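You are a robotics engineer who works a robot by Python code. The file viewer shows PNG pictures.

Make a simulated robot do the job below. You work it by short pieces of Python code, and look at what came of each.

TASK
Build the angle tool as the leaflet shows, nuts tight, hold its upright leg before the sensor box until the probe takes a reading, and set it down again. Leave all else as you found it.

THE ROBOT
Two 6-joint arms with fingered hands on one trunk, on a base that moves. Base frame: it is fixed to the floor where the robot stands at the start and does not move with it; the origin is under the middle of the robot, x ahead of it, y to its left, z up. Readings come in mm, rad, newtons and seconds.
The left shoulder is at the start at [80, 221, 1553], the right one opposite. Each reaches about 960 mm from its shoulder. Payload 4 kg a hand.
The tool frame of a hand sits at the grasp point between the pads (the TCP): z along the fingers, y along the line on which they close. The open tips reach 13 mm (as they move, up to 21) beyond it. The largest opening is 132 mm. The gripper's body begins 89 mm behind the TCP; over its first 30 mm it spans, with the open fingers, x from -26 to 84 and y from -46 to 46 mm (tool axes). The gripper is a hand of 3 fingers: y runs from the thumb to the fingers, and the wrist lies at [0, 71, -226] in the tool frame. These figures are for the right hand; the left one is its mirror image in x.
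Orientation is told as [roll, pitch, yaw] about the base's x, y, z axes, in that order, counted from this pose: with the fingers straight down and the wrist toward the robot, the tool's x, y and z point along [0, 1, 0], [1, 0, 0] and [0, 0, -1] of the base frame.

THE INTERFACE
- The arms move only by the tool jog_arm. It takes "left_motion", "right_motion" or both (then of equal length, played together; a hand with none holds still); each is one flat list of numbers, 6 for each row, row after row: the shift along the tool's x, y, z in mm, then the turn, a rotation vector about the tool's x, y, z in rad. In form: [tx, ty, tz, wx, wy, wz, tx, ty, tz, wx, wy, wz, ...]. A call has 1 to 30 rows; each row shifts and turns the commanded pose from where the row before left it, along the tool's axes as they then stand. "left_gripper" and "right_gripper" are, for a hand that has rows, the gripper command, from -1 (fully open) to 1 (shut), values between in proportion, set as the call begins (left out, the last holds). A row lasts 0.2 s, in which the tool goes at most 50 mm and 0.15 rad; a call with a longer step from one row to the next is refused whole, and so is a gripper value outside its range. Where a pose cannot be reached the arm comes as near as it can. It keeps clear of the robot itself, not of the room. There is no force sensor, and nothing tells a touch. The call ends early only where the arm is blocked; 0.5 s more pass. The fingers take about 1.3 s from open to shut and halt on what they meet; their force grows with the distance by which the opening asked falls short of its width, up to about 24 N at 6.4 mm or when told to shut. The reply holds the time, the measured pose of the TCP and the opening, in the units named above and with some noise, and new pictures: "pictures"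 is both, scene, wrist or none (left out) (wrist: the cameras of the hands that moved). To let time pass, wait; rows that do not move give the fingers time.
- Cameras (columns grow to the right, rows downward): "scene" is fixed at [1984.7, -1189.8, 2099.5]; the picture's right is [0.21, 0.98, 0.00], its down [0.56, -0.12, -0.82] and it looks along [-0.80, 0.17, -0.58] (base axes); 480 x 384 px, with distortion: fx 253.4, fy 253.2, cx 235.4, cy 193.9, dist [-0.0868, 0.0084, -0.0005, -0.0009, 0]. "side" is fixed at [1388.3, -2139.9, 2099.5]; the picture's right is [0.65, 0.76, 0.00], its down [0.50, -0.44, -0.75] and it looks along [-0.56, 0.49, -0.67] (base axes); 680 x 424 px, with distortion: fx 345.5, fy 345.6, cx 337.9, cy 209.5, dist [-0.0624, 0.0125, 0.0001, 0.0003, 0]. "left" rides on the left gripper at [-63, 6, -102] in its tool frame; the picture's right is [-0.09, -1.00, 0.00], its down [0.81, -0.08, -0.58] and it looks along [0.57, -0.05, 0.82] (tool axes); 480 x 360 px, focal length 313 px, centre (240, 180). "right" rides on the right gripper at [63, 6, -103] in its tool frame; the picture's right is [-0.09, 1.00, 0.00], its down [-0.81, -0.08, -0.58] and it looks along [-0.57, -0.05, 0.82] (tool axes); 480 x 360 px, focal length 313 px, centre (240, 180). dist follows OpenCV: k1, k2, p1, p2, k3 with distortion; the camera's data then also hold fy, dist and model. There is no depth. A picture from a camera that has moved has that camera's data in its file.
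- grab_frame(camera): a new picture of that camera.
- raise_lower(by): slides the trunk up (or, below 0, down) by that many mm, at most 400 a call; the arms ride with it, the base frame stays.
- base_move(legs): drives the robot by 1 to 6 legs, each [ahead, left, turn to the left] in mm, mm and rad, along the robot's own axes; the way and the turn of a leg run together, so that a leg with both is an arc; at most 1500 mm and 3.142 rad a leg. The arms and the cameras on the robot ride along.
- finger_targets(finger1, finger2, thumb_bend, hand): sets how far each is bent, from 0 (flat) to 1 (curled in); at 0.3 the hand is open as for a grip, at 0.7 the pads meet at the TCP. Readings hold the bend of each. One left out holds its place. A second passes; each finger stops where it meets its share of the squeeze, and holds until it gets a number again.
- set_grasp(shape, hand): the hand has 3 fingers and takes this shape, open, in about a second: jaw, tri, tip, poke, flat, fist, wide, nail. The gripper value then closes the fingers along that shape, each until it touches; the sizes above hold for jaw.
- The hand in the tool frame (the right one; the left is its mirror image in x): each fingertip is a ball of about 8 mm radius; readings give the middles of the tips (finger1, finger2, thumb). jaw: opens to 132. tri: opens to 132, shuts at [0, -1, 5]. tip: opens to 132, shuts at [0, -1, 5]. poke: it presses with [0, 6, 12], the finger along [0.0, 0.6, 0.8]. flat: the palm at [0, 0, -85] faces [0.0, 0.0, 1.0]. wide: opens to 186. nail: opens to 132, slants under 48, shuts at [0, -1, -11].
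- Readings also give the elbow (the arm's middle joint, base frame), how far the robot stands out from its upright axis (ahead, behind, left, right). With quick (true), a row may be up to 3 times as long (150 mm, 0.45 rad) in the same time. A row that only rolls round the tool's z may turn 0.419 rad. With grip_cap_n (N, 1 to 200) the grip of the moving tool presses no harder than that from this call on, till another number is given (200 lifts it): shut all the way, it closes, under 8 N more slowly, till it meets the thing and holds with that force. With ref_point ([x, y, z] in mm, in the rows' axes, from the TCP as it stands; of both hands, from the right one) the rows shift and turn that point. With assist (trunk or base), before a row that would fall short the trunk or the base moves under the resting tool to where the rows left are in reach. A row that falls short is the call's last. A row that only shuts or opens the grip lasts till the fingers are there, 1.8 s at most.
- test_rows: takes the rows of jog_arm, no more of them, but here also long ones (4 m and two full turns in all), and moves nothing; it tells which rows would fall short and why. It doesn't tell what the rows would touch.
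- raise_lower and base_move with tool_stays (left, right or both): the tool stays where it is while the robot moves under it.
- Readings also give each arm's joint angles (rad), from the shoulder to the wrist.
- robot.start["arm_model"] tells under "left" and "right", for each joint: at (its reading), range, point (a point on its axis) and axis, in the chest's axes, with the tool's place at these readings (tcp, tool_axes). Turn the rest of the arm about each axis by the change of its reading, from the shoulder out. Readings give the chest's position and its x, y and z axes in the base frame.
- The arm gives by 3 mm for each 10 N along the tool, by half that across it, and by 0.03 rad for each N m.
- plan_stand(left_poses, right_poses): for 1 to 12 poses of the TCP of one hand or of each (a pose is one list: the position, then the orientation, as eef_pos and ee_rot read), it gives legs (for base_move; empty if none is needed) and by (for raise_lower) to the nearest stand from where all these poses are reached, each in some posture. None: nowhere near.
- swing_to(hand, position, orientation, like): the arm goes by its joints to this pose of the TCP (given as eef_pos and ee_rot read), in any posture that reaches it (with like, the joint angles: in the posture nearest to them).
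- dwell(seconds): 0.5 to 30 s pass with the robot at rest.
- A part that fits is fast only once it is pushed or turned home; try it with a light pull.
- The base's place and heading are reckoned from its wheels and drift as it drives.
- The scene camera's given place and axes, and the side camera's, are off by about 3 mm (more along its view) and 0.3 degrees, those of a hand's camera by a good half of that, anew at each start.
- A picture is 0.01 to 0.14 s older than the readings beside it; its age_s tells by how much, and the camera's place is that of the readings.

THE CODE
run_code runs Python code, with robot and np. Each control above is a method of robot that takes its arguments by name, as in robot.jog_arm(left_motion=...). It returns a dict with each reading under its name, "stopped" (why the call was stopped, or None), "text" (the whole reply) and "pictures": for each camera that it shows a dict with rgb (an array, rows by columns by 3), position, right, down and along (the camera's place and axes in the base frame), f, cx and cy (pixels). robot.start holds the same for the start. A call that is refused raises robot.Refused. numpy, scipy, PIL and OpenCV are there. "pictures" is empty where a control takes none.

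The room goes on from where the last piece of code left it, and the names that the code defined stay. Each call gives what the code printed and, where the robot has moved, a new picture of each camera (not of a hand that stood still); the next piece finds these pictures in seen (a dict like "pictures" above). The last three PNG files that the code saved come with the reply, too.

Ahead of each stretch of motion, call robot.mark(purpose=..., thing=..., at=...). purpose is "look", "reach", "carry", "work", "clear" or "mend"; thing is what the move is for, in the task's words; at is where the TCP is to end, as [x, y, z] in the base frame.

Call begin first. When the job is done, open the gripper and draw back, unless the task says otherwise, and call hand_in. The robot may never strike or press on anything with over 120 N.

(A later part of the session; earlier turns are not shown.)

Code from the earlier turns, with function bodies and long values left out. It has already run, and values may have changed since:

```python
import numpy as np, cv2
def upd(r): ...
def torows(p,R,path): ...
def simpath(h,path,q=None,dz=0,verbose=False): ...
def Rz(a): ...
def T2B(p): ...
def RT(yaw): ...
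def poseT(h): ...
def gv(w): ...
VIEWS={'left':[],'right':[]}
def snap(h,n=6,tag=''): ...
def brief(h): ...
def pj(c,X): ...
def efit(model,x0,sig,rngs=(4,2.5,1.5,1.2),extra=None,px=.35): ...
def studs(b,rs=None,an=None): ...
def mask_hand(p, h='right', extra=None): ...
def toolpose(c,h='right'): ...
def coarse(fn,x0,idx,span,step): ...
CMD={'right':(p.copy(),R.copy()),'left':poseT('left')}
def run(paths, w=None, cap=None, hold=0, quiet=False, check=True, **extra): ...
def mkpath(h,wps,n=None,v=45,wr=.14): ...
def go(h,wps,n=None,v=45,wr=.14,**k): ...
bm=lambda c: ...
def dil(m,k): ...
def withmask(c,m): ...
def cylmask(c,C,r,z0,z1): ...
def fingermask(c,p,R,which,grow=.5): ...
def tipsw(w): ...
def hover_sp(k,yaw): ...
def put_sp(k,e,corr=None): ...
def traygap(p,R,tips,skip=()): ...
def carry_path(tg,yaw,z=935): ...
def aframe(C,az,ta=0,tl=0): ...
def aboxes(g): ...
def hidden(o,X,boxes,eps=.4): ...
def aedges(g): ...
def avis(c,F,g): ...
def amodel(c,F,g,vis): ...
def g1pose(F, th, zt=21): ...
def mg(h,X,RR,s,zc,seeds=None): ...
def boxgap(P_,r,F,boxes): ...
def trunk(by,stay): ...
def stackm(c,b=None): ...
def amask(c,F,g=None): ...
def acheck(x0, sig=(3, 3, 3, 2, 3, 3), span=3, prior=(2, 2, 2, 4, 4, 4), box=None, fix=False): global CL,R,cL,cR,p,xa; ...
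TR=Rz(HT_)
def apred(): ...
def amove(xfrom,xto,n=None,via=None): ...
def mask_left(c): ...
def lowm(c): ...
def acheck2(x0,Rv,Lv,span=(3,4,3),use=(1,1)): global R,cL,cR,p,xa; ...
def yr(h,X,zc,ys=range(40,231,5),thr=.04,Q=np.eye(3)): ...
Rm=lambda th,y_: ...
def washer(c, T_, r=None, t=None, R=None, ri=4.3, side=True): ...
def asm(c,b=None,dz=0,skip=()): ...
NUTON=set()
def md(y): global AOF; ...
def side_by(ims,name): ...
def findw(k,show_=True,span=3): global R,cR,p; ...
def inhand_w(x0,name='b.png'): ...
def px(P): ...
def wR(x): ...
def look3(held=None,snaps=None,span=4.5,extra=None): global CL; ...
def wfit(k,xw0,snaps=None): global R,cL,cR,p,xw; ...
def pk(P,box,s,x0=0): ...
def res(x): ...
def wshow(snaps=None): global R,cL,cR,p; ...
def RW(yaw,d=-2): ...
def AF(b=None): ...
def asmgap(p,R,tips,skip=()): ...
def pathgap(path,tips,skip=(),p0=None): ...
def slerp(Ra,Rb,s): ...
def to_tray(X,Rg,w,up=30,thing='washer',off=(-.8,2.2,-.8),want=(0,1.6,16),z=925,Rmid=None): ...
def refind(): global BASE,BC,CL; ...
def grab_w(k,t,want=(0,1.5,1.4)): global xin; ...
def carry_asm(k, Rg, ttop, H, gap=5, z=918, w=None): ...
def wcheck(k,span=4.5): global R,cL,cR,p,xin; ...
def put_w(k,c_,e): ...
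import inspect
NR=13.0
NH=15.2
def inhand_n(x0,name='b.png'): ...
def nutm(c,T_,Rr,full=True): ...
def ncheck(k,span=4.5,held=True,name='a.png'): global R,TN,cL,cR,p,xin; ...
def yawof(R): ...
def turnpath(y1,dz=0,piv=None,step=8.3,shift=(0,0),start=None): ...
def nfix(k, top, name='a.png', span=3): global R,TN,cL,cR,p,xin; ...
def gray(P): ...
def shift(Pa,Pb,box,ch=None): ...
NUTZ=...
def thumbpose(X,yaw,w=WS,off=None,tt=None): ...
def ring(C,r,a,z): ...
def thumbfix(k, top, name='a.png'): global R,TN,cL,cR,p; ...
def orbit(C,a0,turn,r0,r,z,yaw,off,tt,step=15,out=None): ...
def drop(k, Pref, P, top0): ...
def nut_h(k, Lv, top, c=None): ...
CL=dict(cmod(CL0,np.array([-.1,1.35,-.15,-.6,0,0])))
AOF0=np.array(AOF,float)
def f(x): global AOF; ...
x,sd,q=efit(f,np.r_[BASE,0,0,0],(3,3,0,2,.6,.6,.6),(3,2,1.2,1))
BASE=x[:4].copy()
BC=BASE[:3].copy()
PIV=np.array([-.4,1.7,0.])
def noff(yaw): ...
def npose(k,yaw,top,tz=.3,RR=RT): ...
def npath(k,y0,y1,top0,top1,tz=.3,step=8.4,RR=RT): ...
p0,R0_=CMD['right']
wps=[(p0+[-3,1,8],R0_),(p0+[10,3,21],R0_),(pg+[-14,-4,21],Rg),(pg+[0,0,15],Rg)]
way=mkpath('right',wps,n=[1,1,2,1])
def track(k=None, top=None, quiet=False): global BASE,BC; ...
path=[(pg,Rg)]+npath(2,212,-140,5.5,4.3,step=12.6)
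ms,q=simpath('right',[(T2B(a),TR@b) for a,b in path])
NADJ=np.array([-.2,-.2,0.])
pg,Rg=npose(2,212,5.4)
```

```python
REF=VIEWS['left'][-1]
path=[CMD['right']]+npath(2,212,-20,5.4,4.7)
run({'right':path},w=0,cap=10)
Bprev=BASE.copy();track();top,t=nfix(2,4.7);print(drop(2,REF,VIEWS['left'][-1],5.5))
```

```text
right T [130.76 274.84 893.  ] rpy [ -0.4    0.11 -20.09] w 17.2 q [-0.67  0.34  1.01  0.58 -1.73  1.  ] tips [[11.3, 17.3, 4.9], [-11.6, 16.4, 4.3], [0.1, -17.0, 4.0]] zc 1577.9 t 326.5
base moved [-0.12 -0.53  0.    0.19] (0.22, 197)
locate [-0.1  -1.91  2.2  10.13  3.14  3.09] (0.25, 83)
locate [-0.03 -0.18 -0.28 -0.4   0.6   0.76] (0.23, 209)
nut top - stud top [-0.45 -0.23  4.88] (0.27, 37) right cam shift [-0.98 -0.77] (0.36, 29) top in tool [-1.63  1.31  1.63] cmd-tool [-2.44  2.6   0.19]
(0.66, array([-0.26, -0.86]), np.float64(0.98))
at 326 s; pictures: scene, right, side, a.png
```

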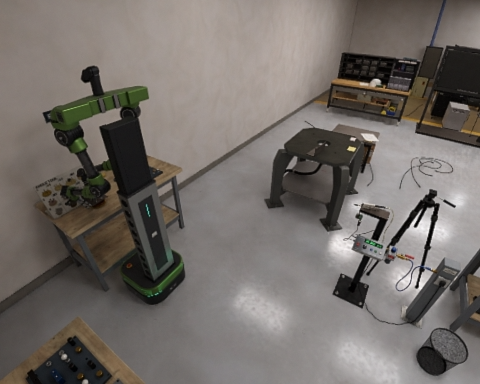

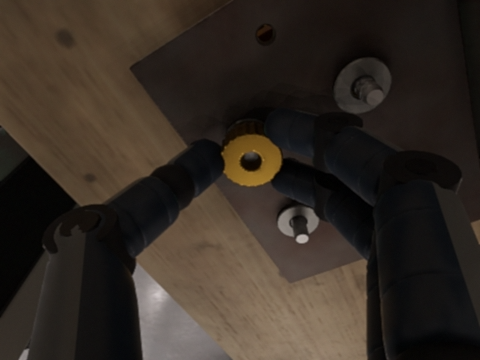

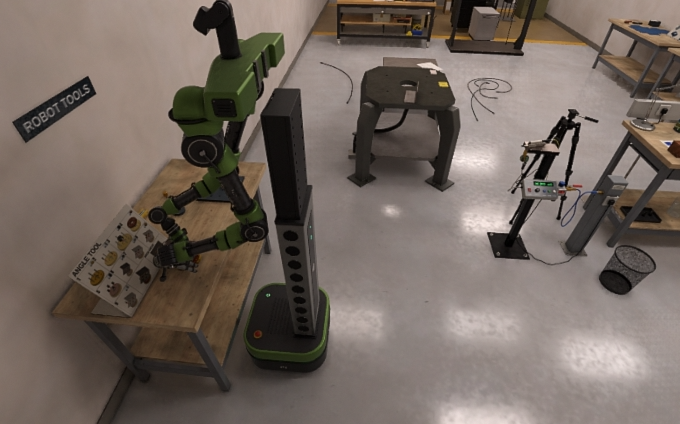

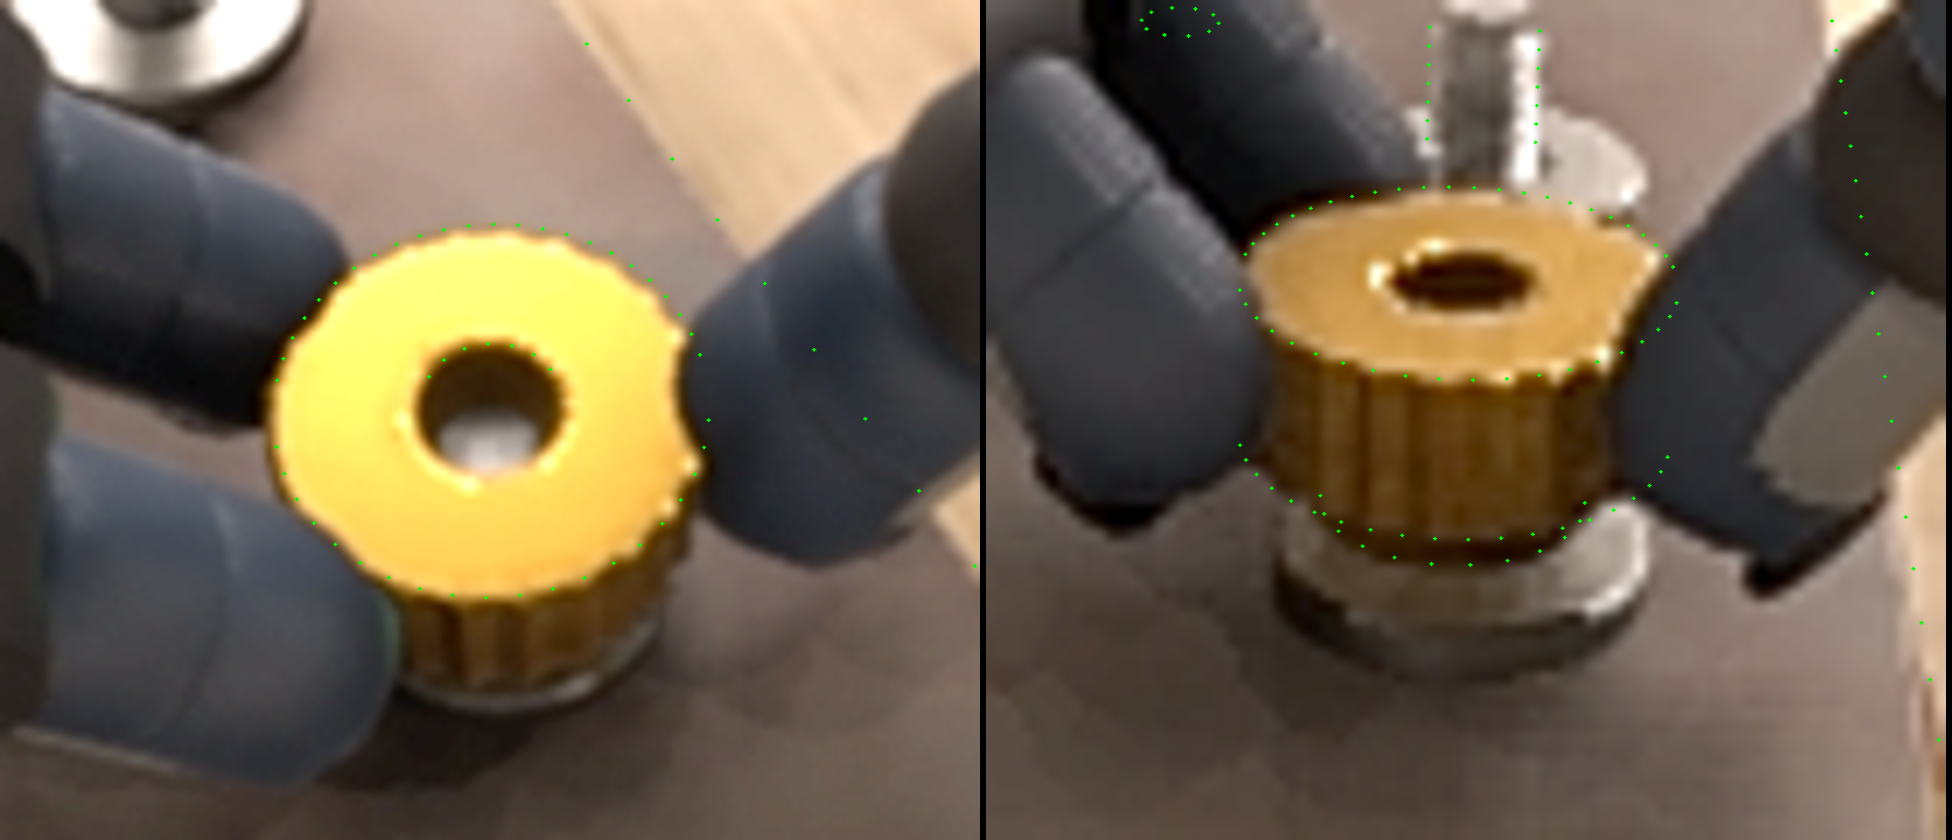

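```python
NY=[-120,-20,80,212];NO=np.array([[-2.3,2.6,0.],[-2.9,2.3,.6],[-3.1,2.1,1.4],[-2.2,2.6,.1]]);NADJ=np.zeros(3)
def noff(yaw): return np.array([np.interp(yaw,NY,NO[:,i]) for i in range(3)])+NADJ
path=npath(2,-20,-113,4.7,4.4)
run({'right':path});track();top,t=nfix(2,4.5);print(drop(2,REF,VIEWS['left'][-1],5.5))
```

```text
right T [133.74 274.31 893.2 ] rpy [   0.23    0.11 -113.49] w 18.6 q [-0.73  0.04  1.39  0.38 -0.81  2.54] tips [[12.0, 14.7, 5.1], [-11.6, 16.4, 4.3], [0.1, -17.0, 4.0]] zc 1575.4 t 329.4
base moved [ 0.15  0.06  0.   -0.02] (0.25, 189)
locate [ 1.88 -1.53 -1.13 -1.88  7.92  3.13] (0.14, 60)
locate [-0.22 -0.16 -0.15 -0.02  1.08  1.16] (0.26, 193)
nut top - stud top [-0.2  -0.06  4.67] (0.21, 18) right cam shift [-0.92  0.38] (0.41, 40) top in tool [-1.2   1.68 -0.17] cmd-tool [-2.13  2.54  0.25]
(0.97, array([-0.3 , -1.26]), np.float64(0.895))
at 329 s; pictures: scene, right, side, a.png
```

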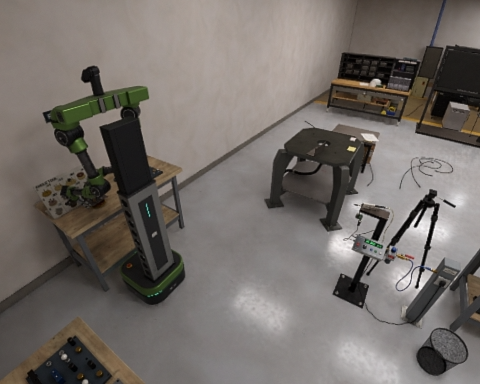

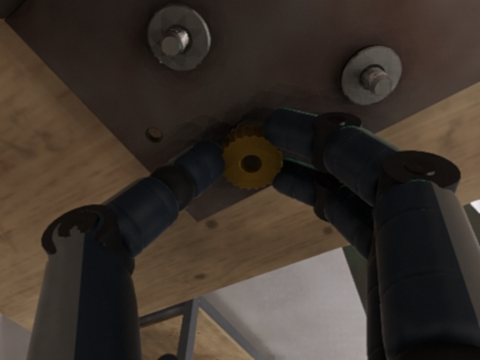

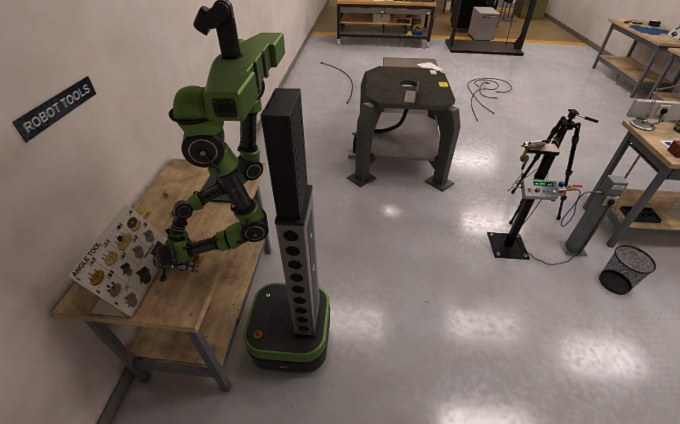

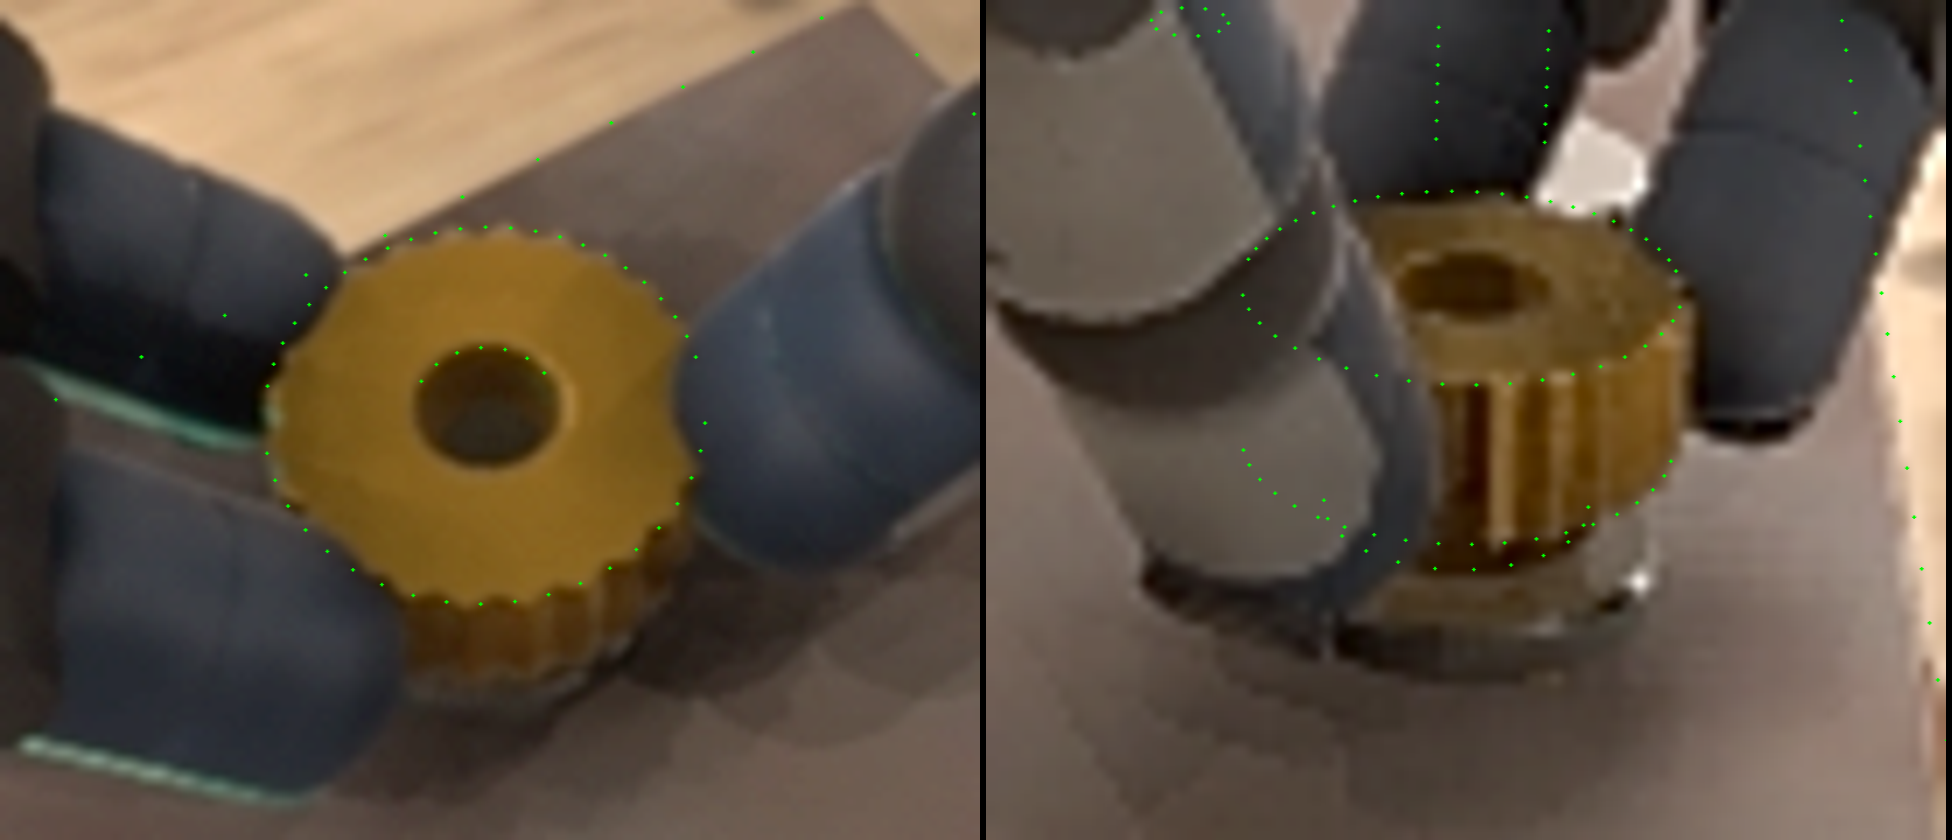

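```python
def rollback(k,y0,y1,top,w=33,rate=.33,tz=.3):
    p0,R0_=CMD['right'];pg,Rg=npose(k,y1,top,tz);tot=np.radians(y1-y0)
    n=int(np.ceil((tot-.28)/rate));mid=(tot-.28)/n
    piv=PIV+[0,0,4];d=(pg+Rg@piv)-(p0+R0_@piv);Rl=Rz(-.14)@Rg
    rows=[0.]*6+[0,0,0,0,0,-.14]+[0,0,0,0,0,-mid]*n+list(Rl.T@d)+[0,0,-.14]
    r=upd(robot.jog_arm(right_motion=[float(v) for v in rows],right_gripper=gv(w),grip_cap_n=200,ref_point=[float(v) for v in piv],pictures='none'))
    CMD['right']=(pg,Rg)
    if r.get('stopped') or 'short' in r['text']: print(r['text']);raise Exception('stopped')
    brief('right')
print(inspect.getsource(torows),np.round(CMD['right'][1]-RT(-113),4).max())
rollback(2,-113,212,4.5);track();top,t=nfix(2,4.5);print(drop(2,REF,VIEWS['left'][-1],5.5))
```

```text
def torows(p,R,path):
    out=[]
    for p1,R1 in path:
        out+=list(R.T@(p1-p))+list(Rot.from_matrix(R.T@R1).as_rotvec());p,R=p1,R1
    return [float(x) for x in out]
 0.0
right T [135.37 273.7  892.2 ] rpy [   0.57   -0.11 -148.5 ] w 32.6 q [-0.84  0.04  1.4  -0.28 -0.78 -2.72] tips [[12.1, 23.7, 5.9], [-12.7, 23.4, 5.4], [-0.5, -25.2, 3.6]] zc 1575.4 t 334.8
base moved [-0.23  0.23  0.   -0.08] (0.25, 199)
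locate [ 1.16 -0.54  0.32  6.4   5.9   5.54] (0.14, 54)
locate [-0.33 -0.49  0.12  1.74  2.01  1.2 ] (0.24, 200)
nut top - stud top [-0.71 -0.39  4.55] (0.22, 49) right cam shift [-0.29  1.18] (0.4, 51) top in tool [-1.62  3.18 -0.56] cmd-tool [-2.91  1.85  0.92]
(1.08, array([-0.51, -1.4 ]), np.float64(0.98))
at 335 s; pictures: scene, right, side, a.png
```

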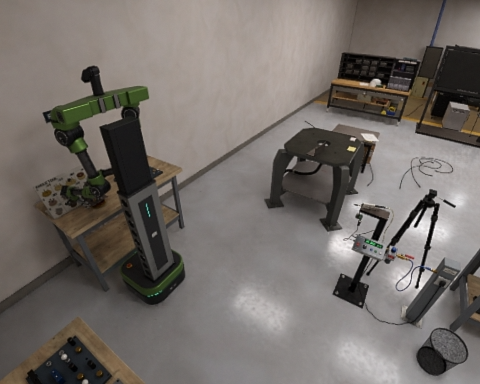

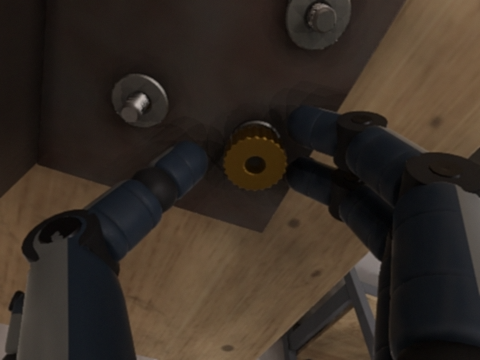

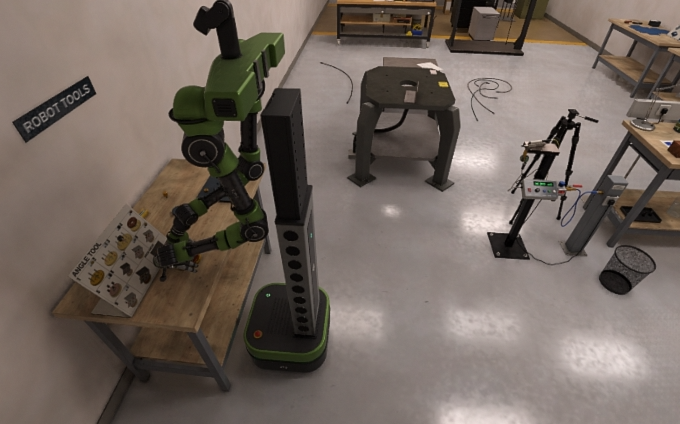

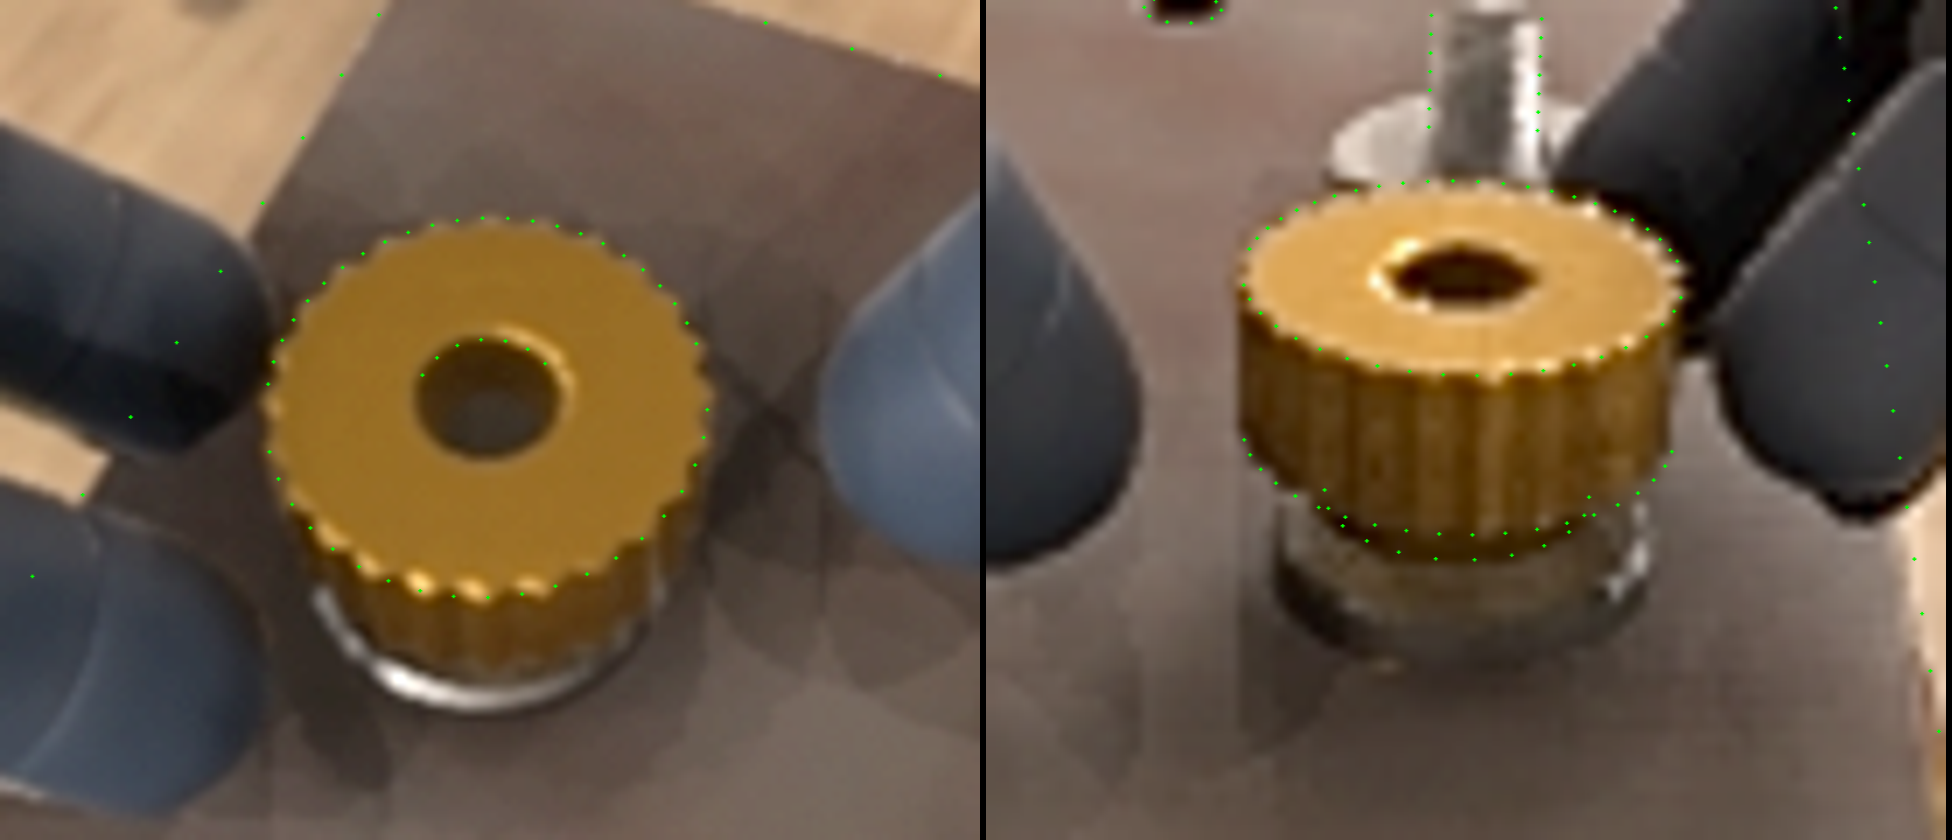

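```python
def stroke(k,y0,y1,top0,top1,cap=10,tz=.3,grip=True):
    p0,R0_=CMD['right'];piv=PIV+[0,0,4];tot=np.radians(y0-y1);N=min(29,int(np.ceil(tot/.145)))
    reg=list(range(N)) if tot/N<=.1451 else [0,7,14,21,28];a=min(.145,tot/N);b=0 if len(reg)==N else (tot-a*len(reg))/(N-len(reg))
    rows=[0.]*6 if grip else [];c=p0+R0_@piv;y=y0
    for i in range(N):
        Rc=RT(y);w_=a if i in reg else b;y-=np.degrees(w_);d=np.zeros(3)
        if i in reg:
            pg,Rg=npose(k,y,top0+(top1-top0)*(y0-y)/(y0-y1),tz);c1=pg+Rg@piv;d=Rc.T@(c1-c);c=c1
        rows+=list(d)+[0,0,w_]
    kw=dict(right_gripper=1,grip_cap_n=cap) if grip else {}
    r=upd(robot.jog_arm(right_motion=[float(v) for v in rows],ref_point=[float(v) for v in piv],pictures='none',**kw))
    CMD['right']=(pg,Rg)
    if r.get('stopped') or 'short' in r['text']: print(r['text']);raise Exception('stopped')
    brief('right')
stroke(2,212,-113,4.5,3.4);d,q,_=track();assert np.abs(d).max()<2
rollback(2,-113,212,3.4);track();top,t=nfix(2,3.4);print(drop(2,REF,VIEWS['left'][-1],5.5))
```

```text
right T [134.95 273.41 891.5 ] rpy [   0.06   -0.46 -113.37] w 18.4 q [-0.73  0.04  1.38  0.37 -0.82  2.54] tips [[11.8, 14.9, 4.6], [-12.3, 18.2, 4.7], [0.4, -17.0, 4.3]] zc 1575.7 t 342.3
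base moved [ 1.04 -1.24  0.    0.61] (0.27, 184)
right T [137.88 271.54 891.1 ] rpy [   0.52    0.   -148.67] w 33.4 q [-0.83  0.04  1.39 -0.27 -0.77 -2.73] tips [[12.1, 23.9, 4.5], [-11.9, 24.7, 4.6], [0.7, -25.0, 3.9]] zc 1575.7 t 347.7
base moved [-0.29 -0.04  0.   -0.21] (0.26, 194)
locate [ 0.04 -1.54 -1.36  0.29  2.17  7.62] (0.23, 52)
locate [-0.09 -0.39  0.26  1.77  0.93 -0.39] (0.28, 189)
nut top - stud top [-0.71 -0.35  3.42] (0.18, 50) right cam shift [-0.38  0.96] (0.27, 51) top in tool [-1.89  3.55 -0.52] cmd-tool [-3.28  2.28  0.92]
(1.22, array([ 0.02, -1.56]), np.float64(0.987))
at 348 s; pictures: scene, side, a.png
```

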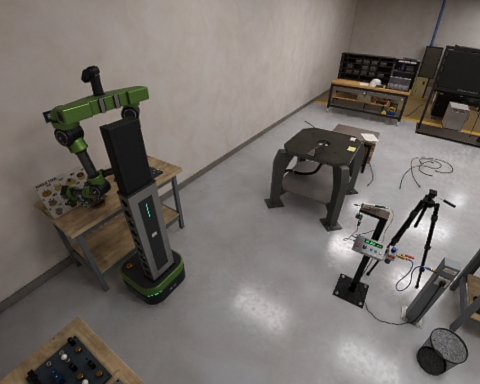

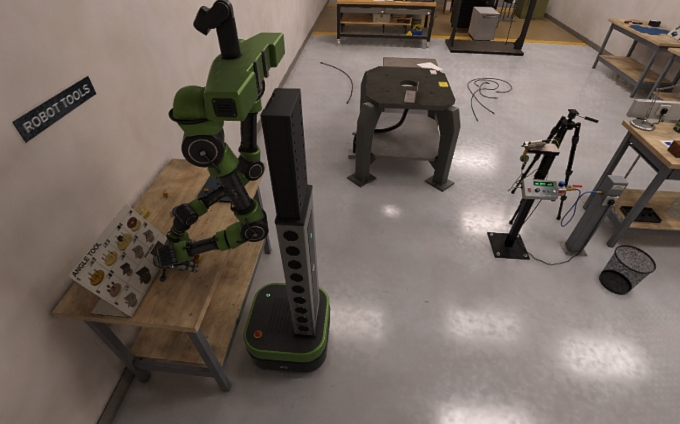

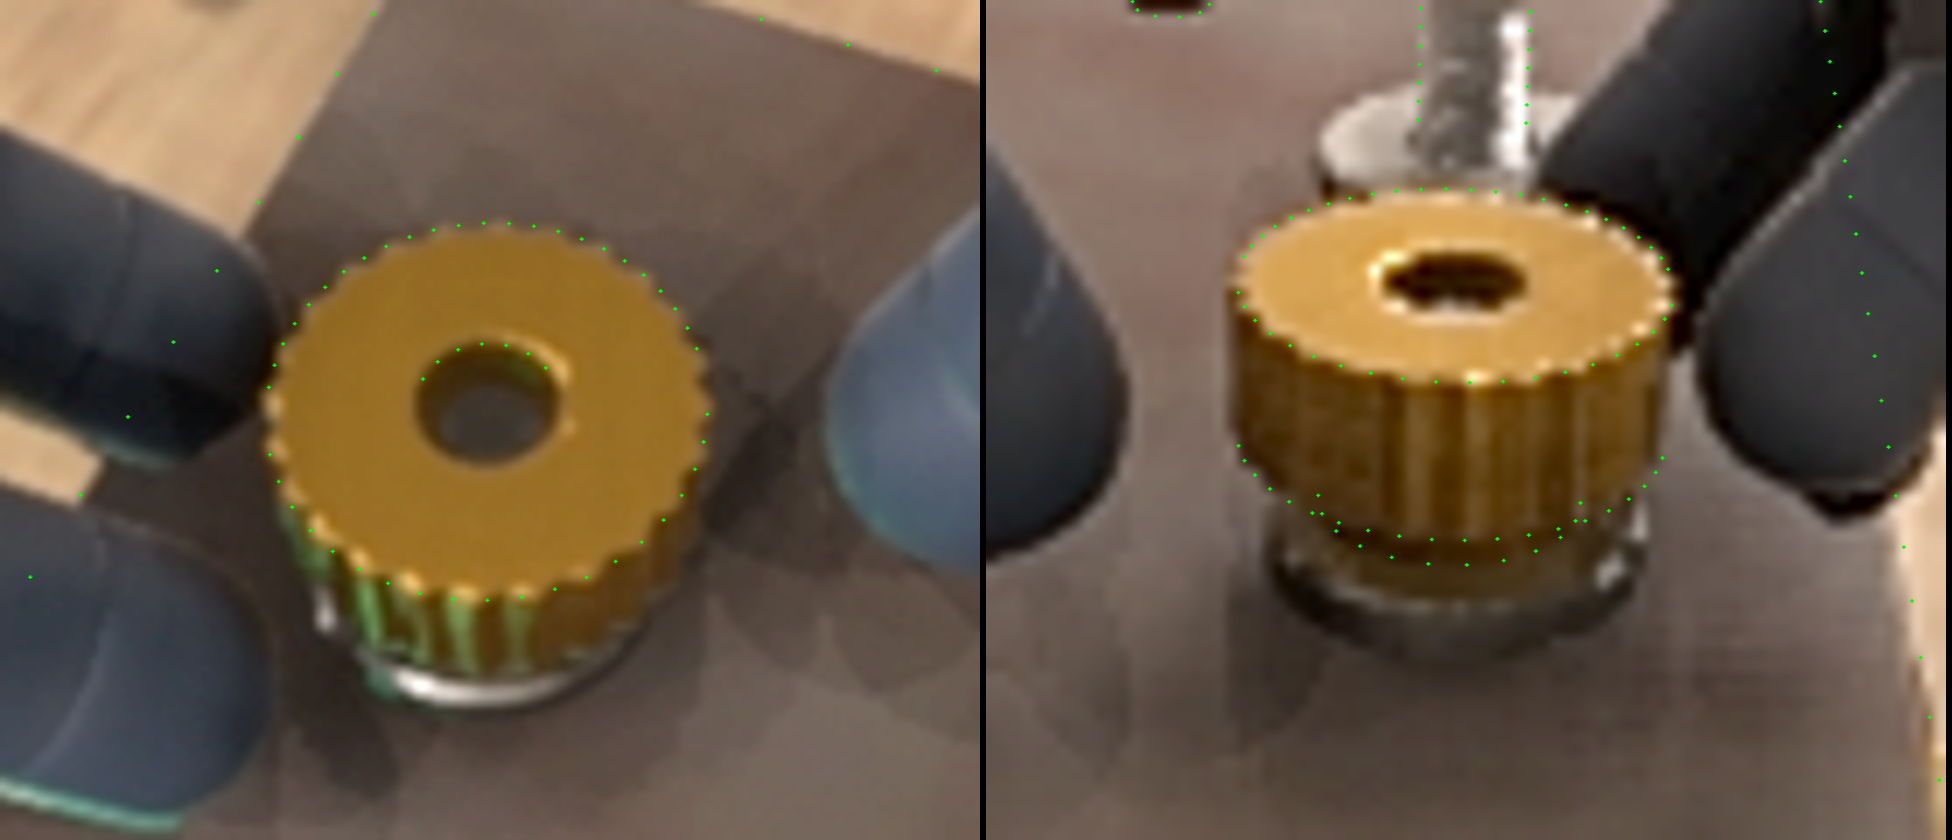

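```python
NADJ=np.array([-.8,.3,0.])
def yerr(): return round(((yawof(poseT('right')[1])-yawof(CMD['right'][1])+180)%360-180),2)
go('right',[npose(2,212,3.4)],n=[1],quiet=True)
stroke(2,212,-20,3.4,2.6);d,q,_=track();top,t=nfix(2,2.6);print('yaw err',yerr())
```

```text
right T [132.49 272.03 890.8 ] rpy [ -0.4   -0.06 -20.83] w 19.0 q [-0.66  0.33  1.    0.58 -1.72  1.  ] tips [[11.5, 14.9, 5.2], [-11.2, 18.6, 5.1], [0.0, -16.9, 4.0]] zc 1576.1 t 355.4
base moved [ 0.12 -0.59  0.    0.19] (0.22, 208)
locate [ 0.49 -1.62  1.63 11.36 -0.48  0.91] (0.24, 79)
locate [ 0.16 -0.06  0.16  0.76 -0.36 -0.34] (0.22, 211)
nut top - stud top [-0.24 -0.21  2.79] (0.27, 29) right cam shift [-1.23 -0.93] (0.39, 24) top in tool [-2.21  1.12  1.65] cmd-tool [-3.47  2.92 -0.94]
yaw err -0.83
at 355 s; pictures: scene, right, side, a.png
```

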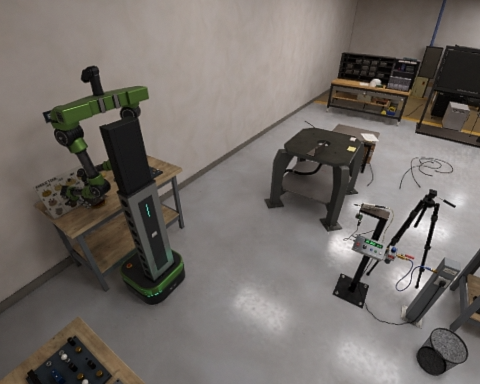

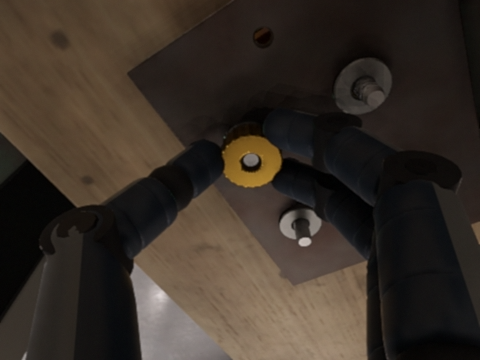

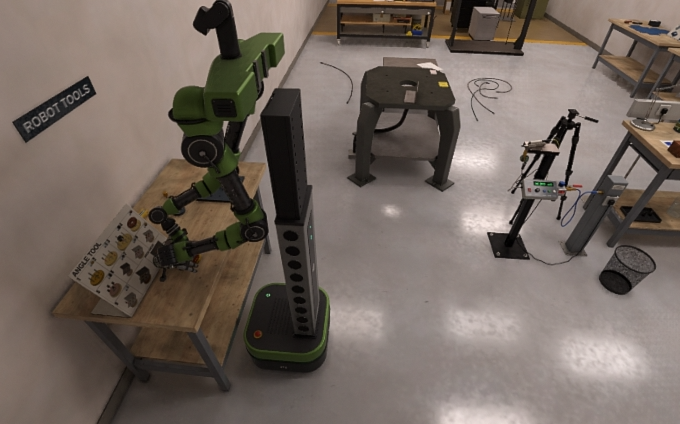

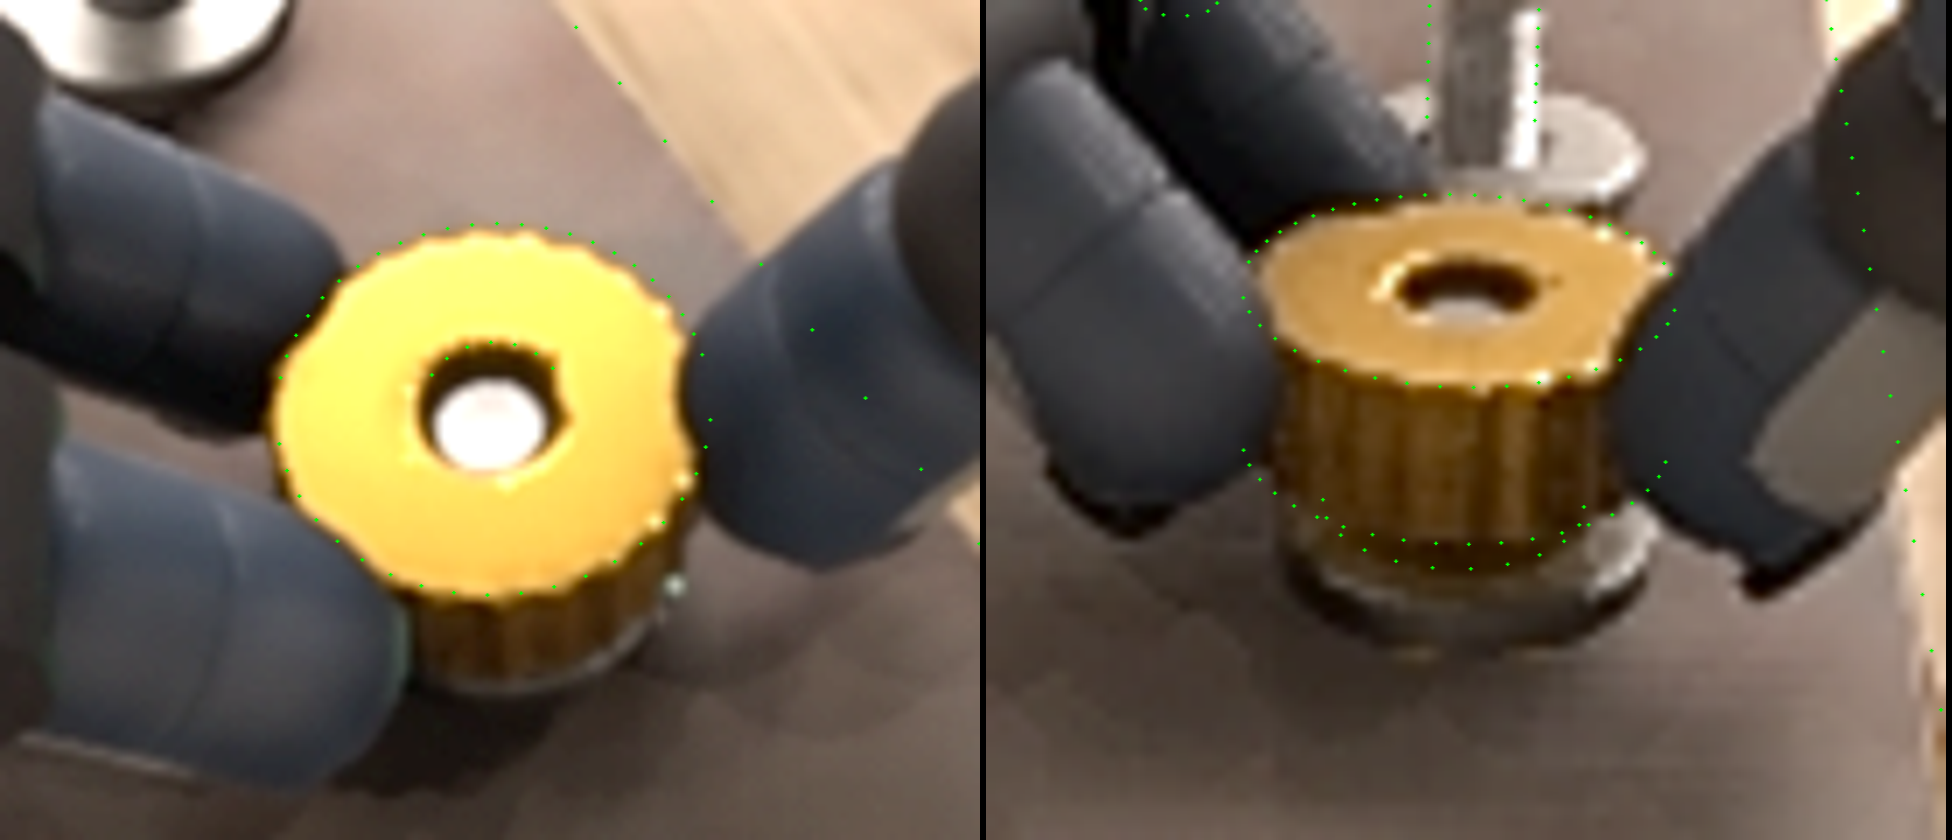

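```python
from scipy.ndimage import map_coordinates
def teeth(c,T_,N=None,mask=None,rs=(12.3,12.7,13.1)):
    # phase (deg, T azimuth, modulo one tooth) of the knurl, from the brass/no-brass pattern on the rim of the top face
    I=np.asarray(c['img']['rgb'],np.float32);Y=(I[...,0]+I[...,1])/2-I[...,2];th=np.radians(np.arange(0,360,1.));v=0;ok=np.ones(360,bool)
    for r in rs:
        uv=pj(c,T_+np.c_[r*np.cos(th),r*np.sin(th),-.3+0*th]);v=v+map_coordinates(Y,[uv[:,1],uv[:,0]],order=1)
        if mask is not None: ok&=~mask[uv[:,1].round().astype(int),uv[:,0].round().astype(int)]
    from scipy.ndimage import gaussian_filter1d
    v=v-gaussian_filter1d(v,6,mode='wrap');v=np.clip(v,-2*v.std(),2*v.std())*ok
    if N is None: return [(n,round(float(abs((v*np.exp(-1j*n*th)).sum())),0)) for n in range(18,36)]
    z=(v*np.exp(1j*N*th)).sum();return round(float(np.degrees(np.angle(z))/N%(360/N)),1),round(float(abs(z)/np.abs(v).sum()),2)
def rimfit(P,k,top):
    c=dict(P['cam'],img=P);p_,R_=toolpose(c);a=withmask(c,fingermask(c,p_,R_,[0],.2));T0=studs(BASE)[k]+[0,0,54+top]
    g=lambda y:nutm(a,T0+[y[0],y[1],0],np.eye(3));y0=coarse(g,np.zeros(2),(0,1),(3,3),(.75,.75));y,sd,q=efit(g,y0,[1,1],(1.5,1.2,1));return c,T0+[y[0],y[1],0],p_,R_
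V=[v for v in VIEWS['right'] if 'cam' in v][-2];c,T_,_,_=rimfit(V,2,3.4);print(teeth(c,T_))
```

```text
[(18, 175.0), (19, 120.0), (20, 152.0), (21, 133.0), (22, 104.0), (23, 56.0), (24, 1601.0), (25, 729.0), (26, 437.0), (27, 255.0), (28, 140.0), (29, 83.0), (30, 83.0), (31, 41.0), (32, 46.0), (33, 19.0), (34, 28.0), (35, 24.0)]
at 355 s; pictures: none, as the robot has not moved
```

```python
def phase(k,top):
    P=VIEWS['right'][-1];c,T_,p_,R_=rimfit(P,k,top);m=dil(fingermask(c,p_,R_,[0,1,2],1.0),2);ph,s=teeth(c,T_,24,m)
    return dict(nut=ph,in_hand=round((ph-yawof(R_))%15,1),on_base=round((ph-BASE[3])%15,1),s=s,yerr=yerr())
print(phase(2,2.7))
stroke(2,-20,-60,2.6,2.45,grip=False);d,q,_=track();top,t=nfix(2,2.5);print(phase(2,2.5))
```

```text
{'nut': 8.7, 'in_hand': np.float64(14.6), 'on_base': np.float64(5.1), 's': 0.68, 'yerr': np.float64(-0.83)}
right T [133.69 272.55 891.1 ] rpy [ -0.17   0.   -60.38] w 18.9 q [-0.64  0.18  1.21  0.71 -1.36  1.55] tips [[11.5, 14.9, 5.2], [-11.2, 18.6, 5.1], [0.0, -16.9, 4.0]] zc 1576.1 t 356.9
base moved [ 0.1  -0.05  0.    0.09] (0.23, 201)
locate [ 0.73 -1.67 -0.06 -2.41 -4.45 -1.53] (0.28, 63)
locate [ 0.13 -0.29  0.35  2.02 -0.13 -0.49] (0.25, 200)
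nut top - stud top [-0.67 -0.11  2.91] (0.19, 14) right cam shift [ 0.14 -0.83] (0.28, 26) top in tool [-1.14  2.09  0.99] cmd-tool [-3.46  3.04 -0.79]
{'nut': 1.1, 'in_hand': np.float64(1.6), 'on_base': np.float64(12.4), 's': 0.36, 'yerr': np.float64(-0.38)}
at 357 s; pictures: scene, right, side, a.png
```

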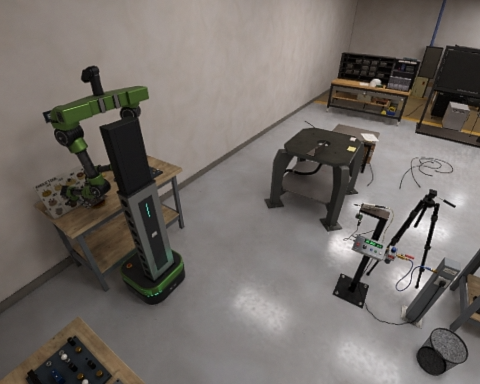

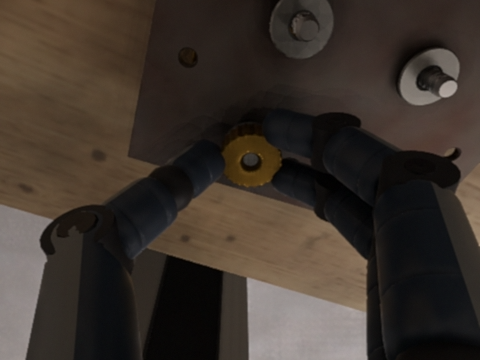

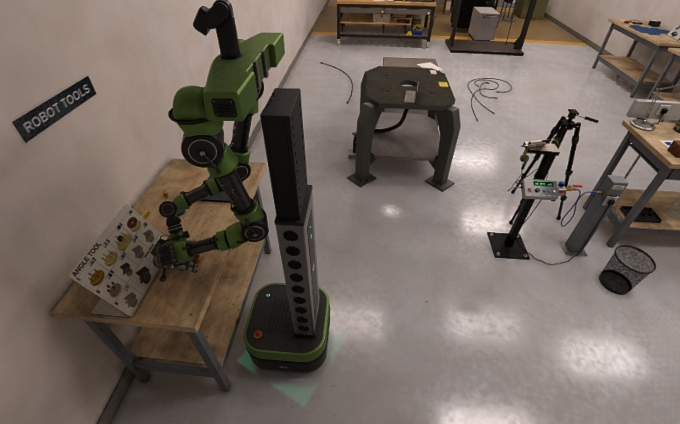

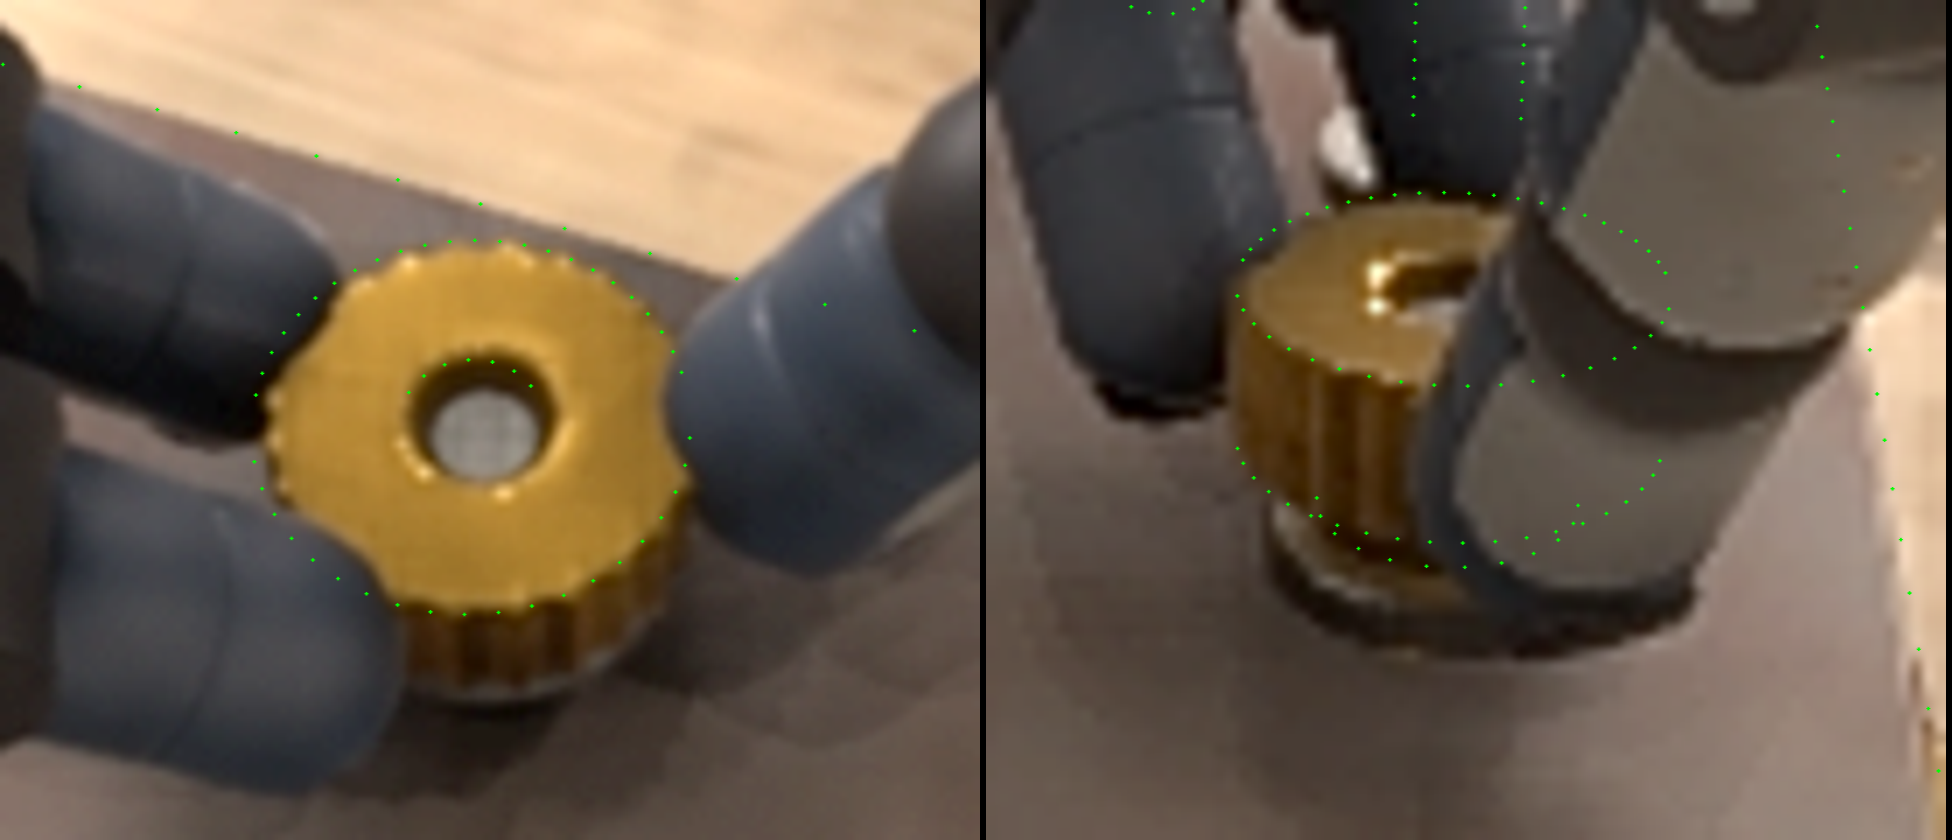

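```python
stroke(2,-60,-112.5,2.45,2.3,grip=False);d,q,_=track();top,t=nfix(2,2.4);print(phase(2,2.4))
```

```text
right T [134.98 271.43 890.9 ] rpy [  -0.23   -0.11 -112.92] w 18.9 q [-0.72  0.04  1.39  0.4  -0.83  2.51] tips [[11.5, 14.9, 5.2], [-12.0, 17.4, 5.2], [-0.2, -17.5, 3.8]] zc 1576.1 t 358.9
base moved [-0.19  0.36  0.   -0.21] (0.26, 187)
locate [ 1.17 -0.65  0.09 -3.51  5.97  4.05] (0.16, 58)
locate [ 0.13 -0.25  0.84  3.48 -0.4  -0.79] (0.24, 191)
nut top - stud top [-0.18  0.02  2.82] (0.28, 18) right cam shift [-0.98  0.2 ] (0.32, 38) top in tool [-1.58  1.78  0.34] cmd-tool [-3.03  2.58 -0.48]
{'nut': 1.9, 'in_hand': np.float64(9.8), 'on_base': np.float64(13.5), 's': 0.74, 'yerr': np.float64(-0.42)}
at 359 s; pictures: scene, right, side, a.png
```

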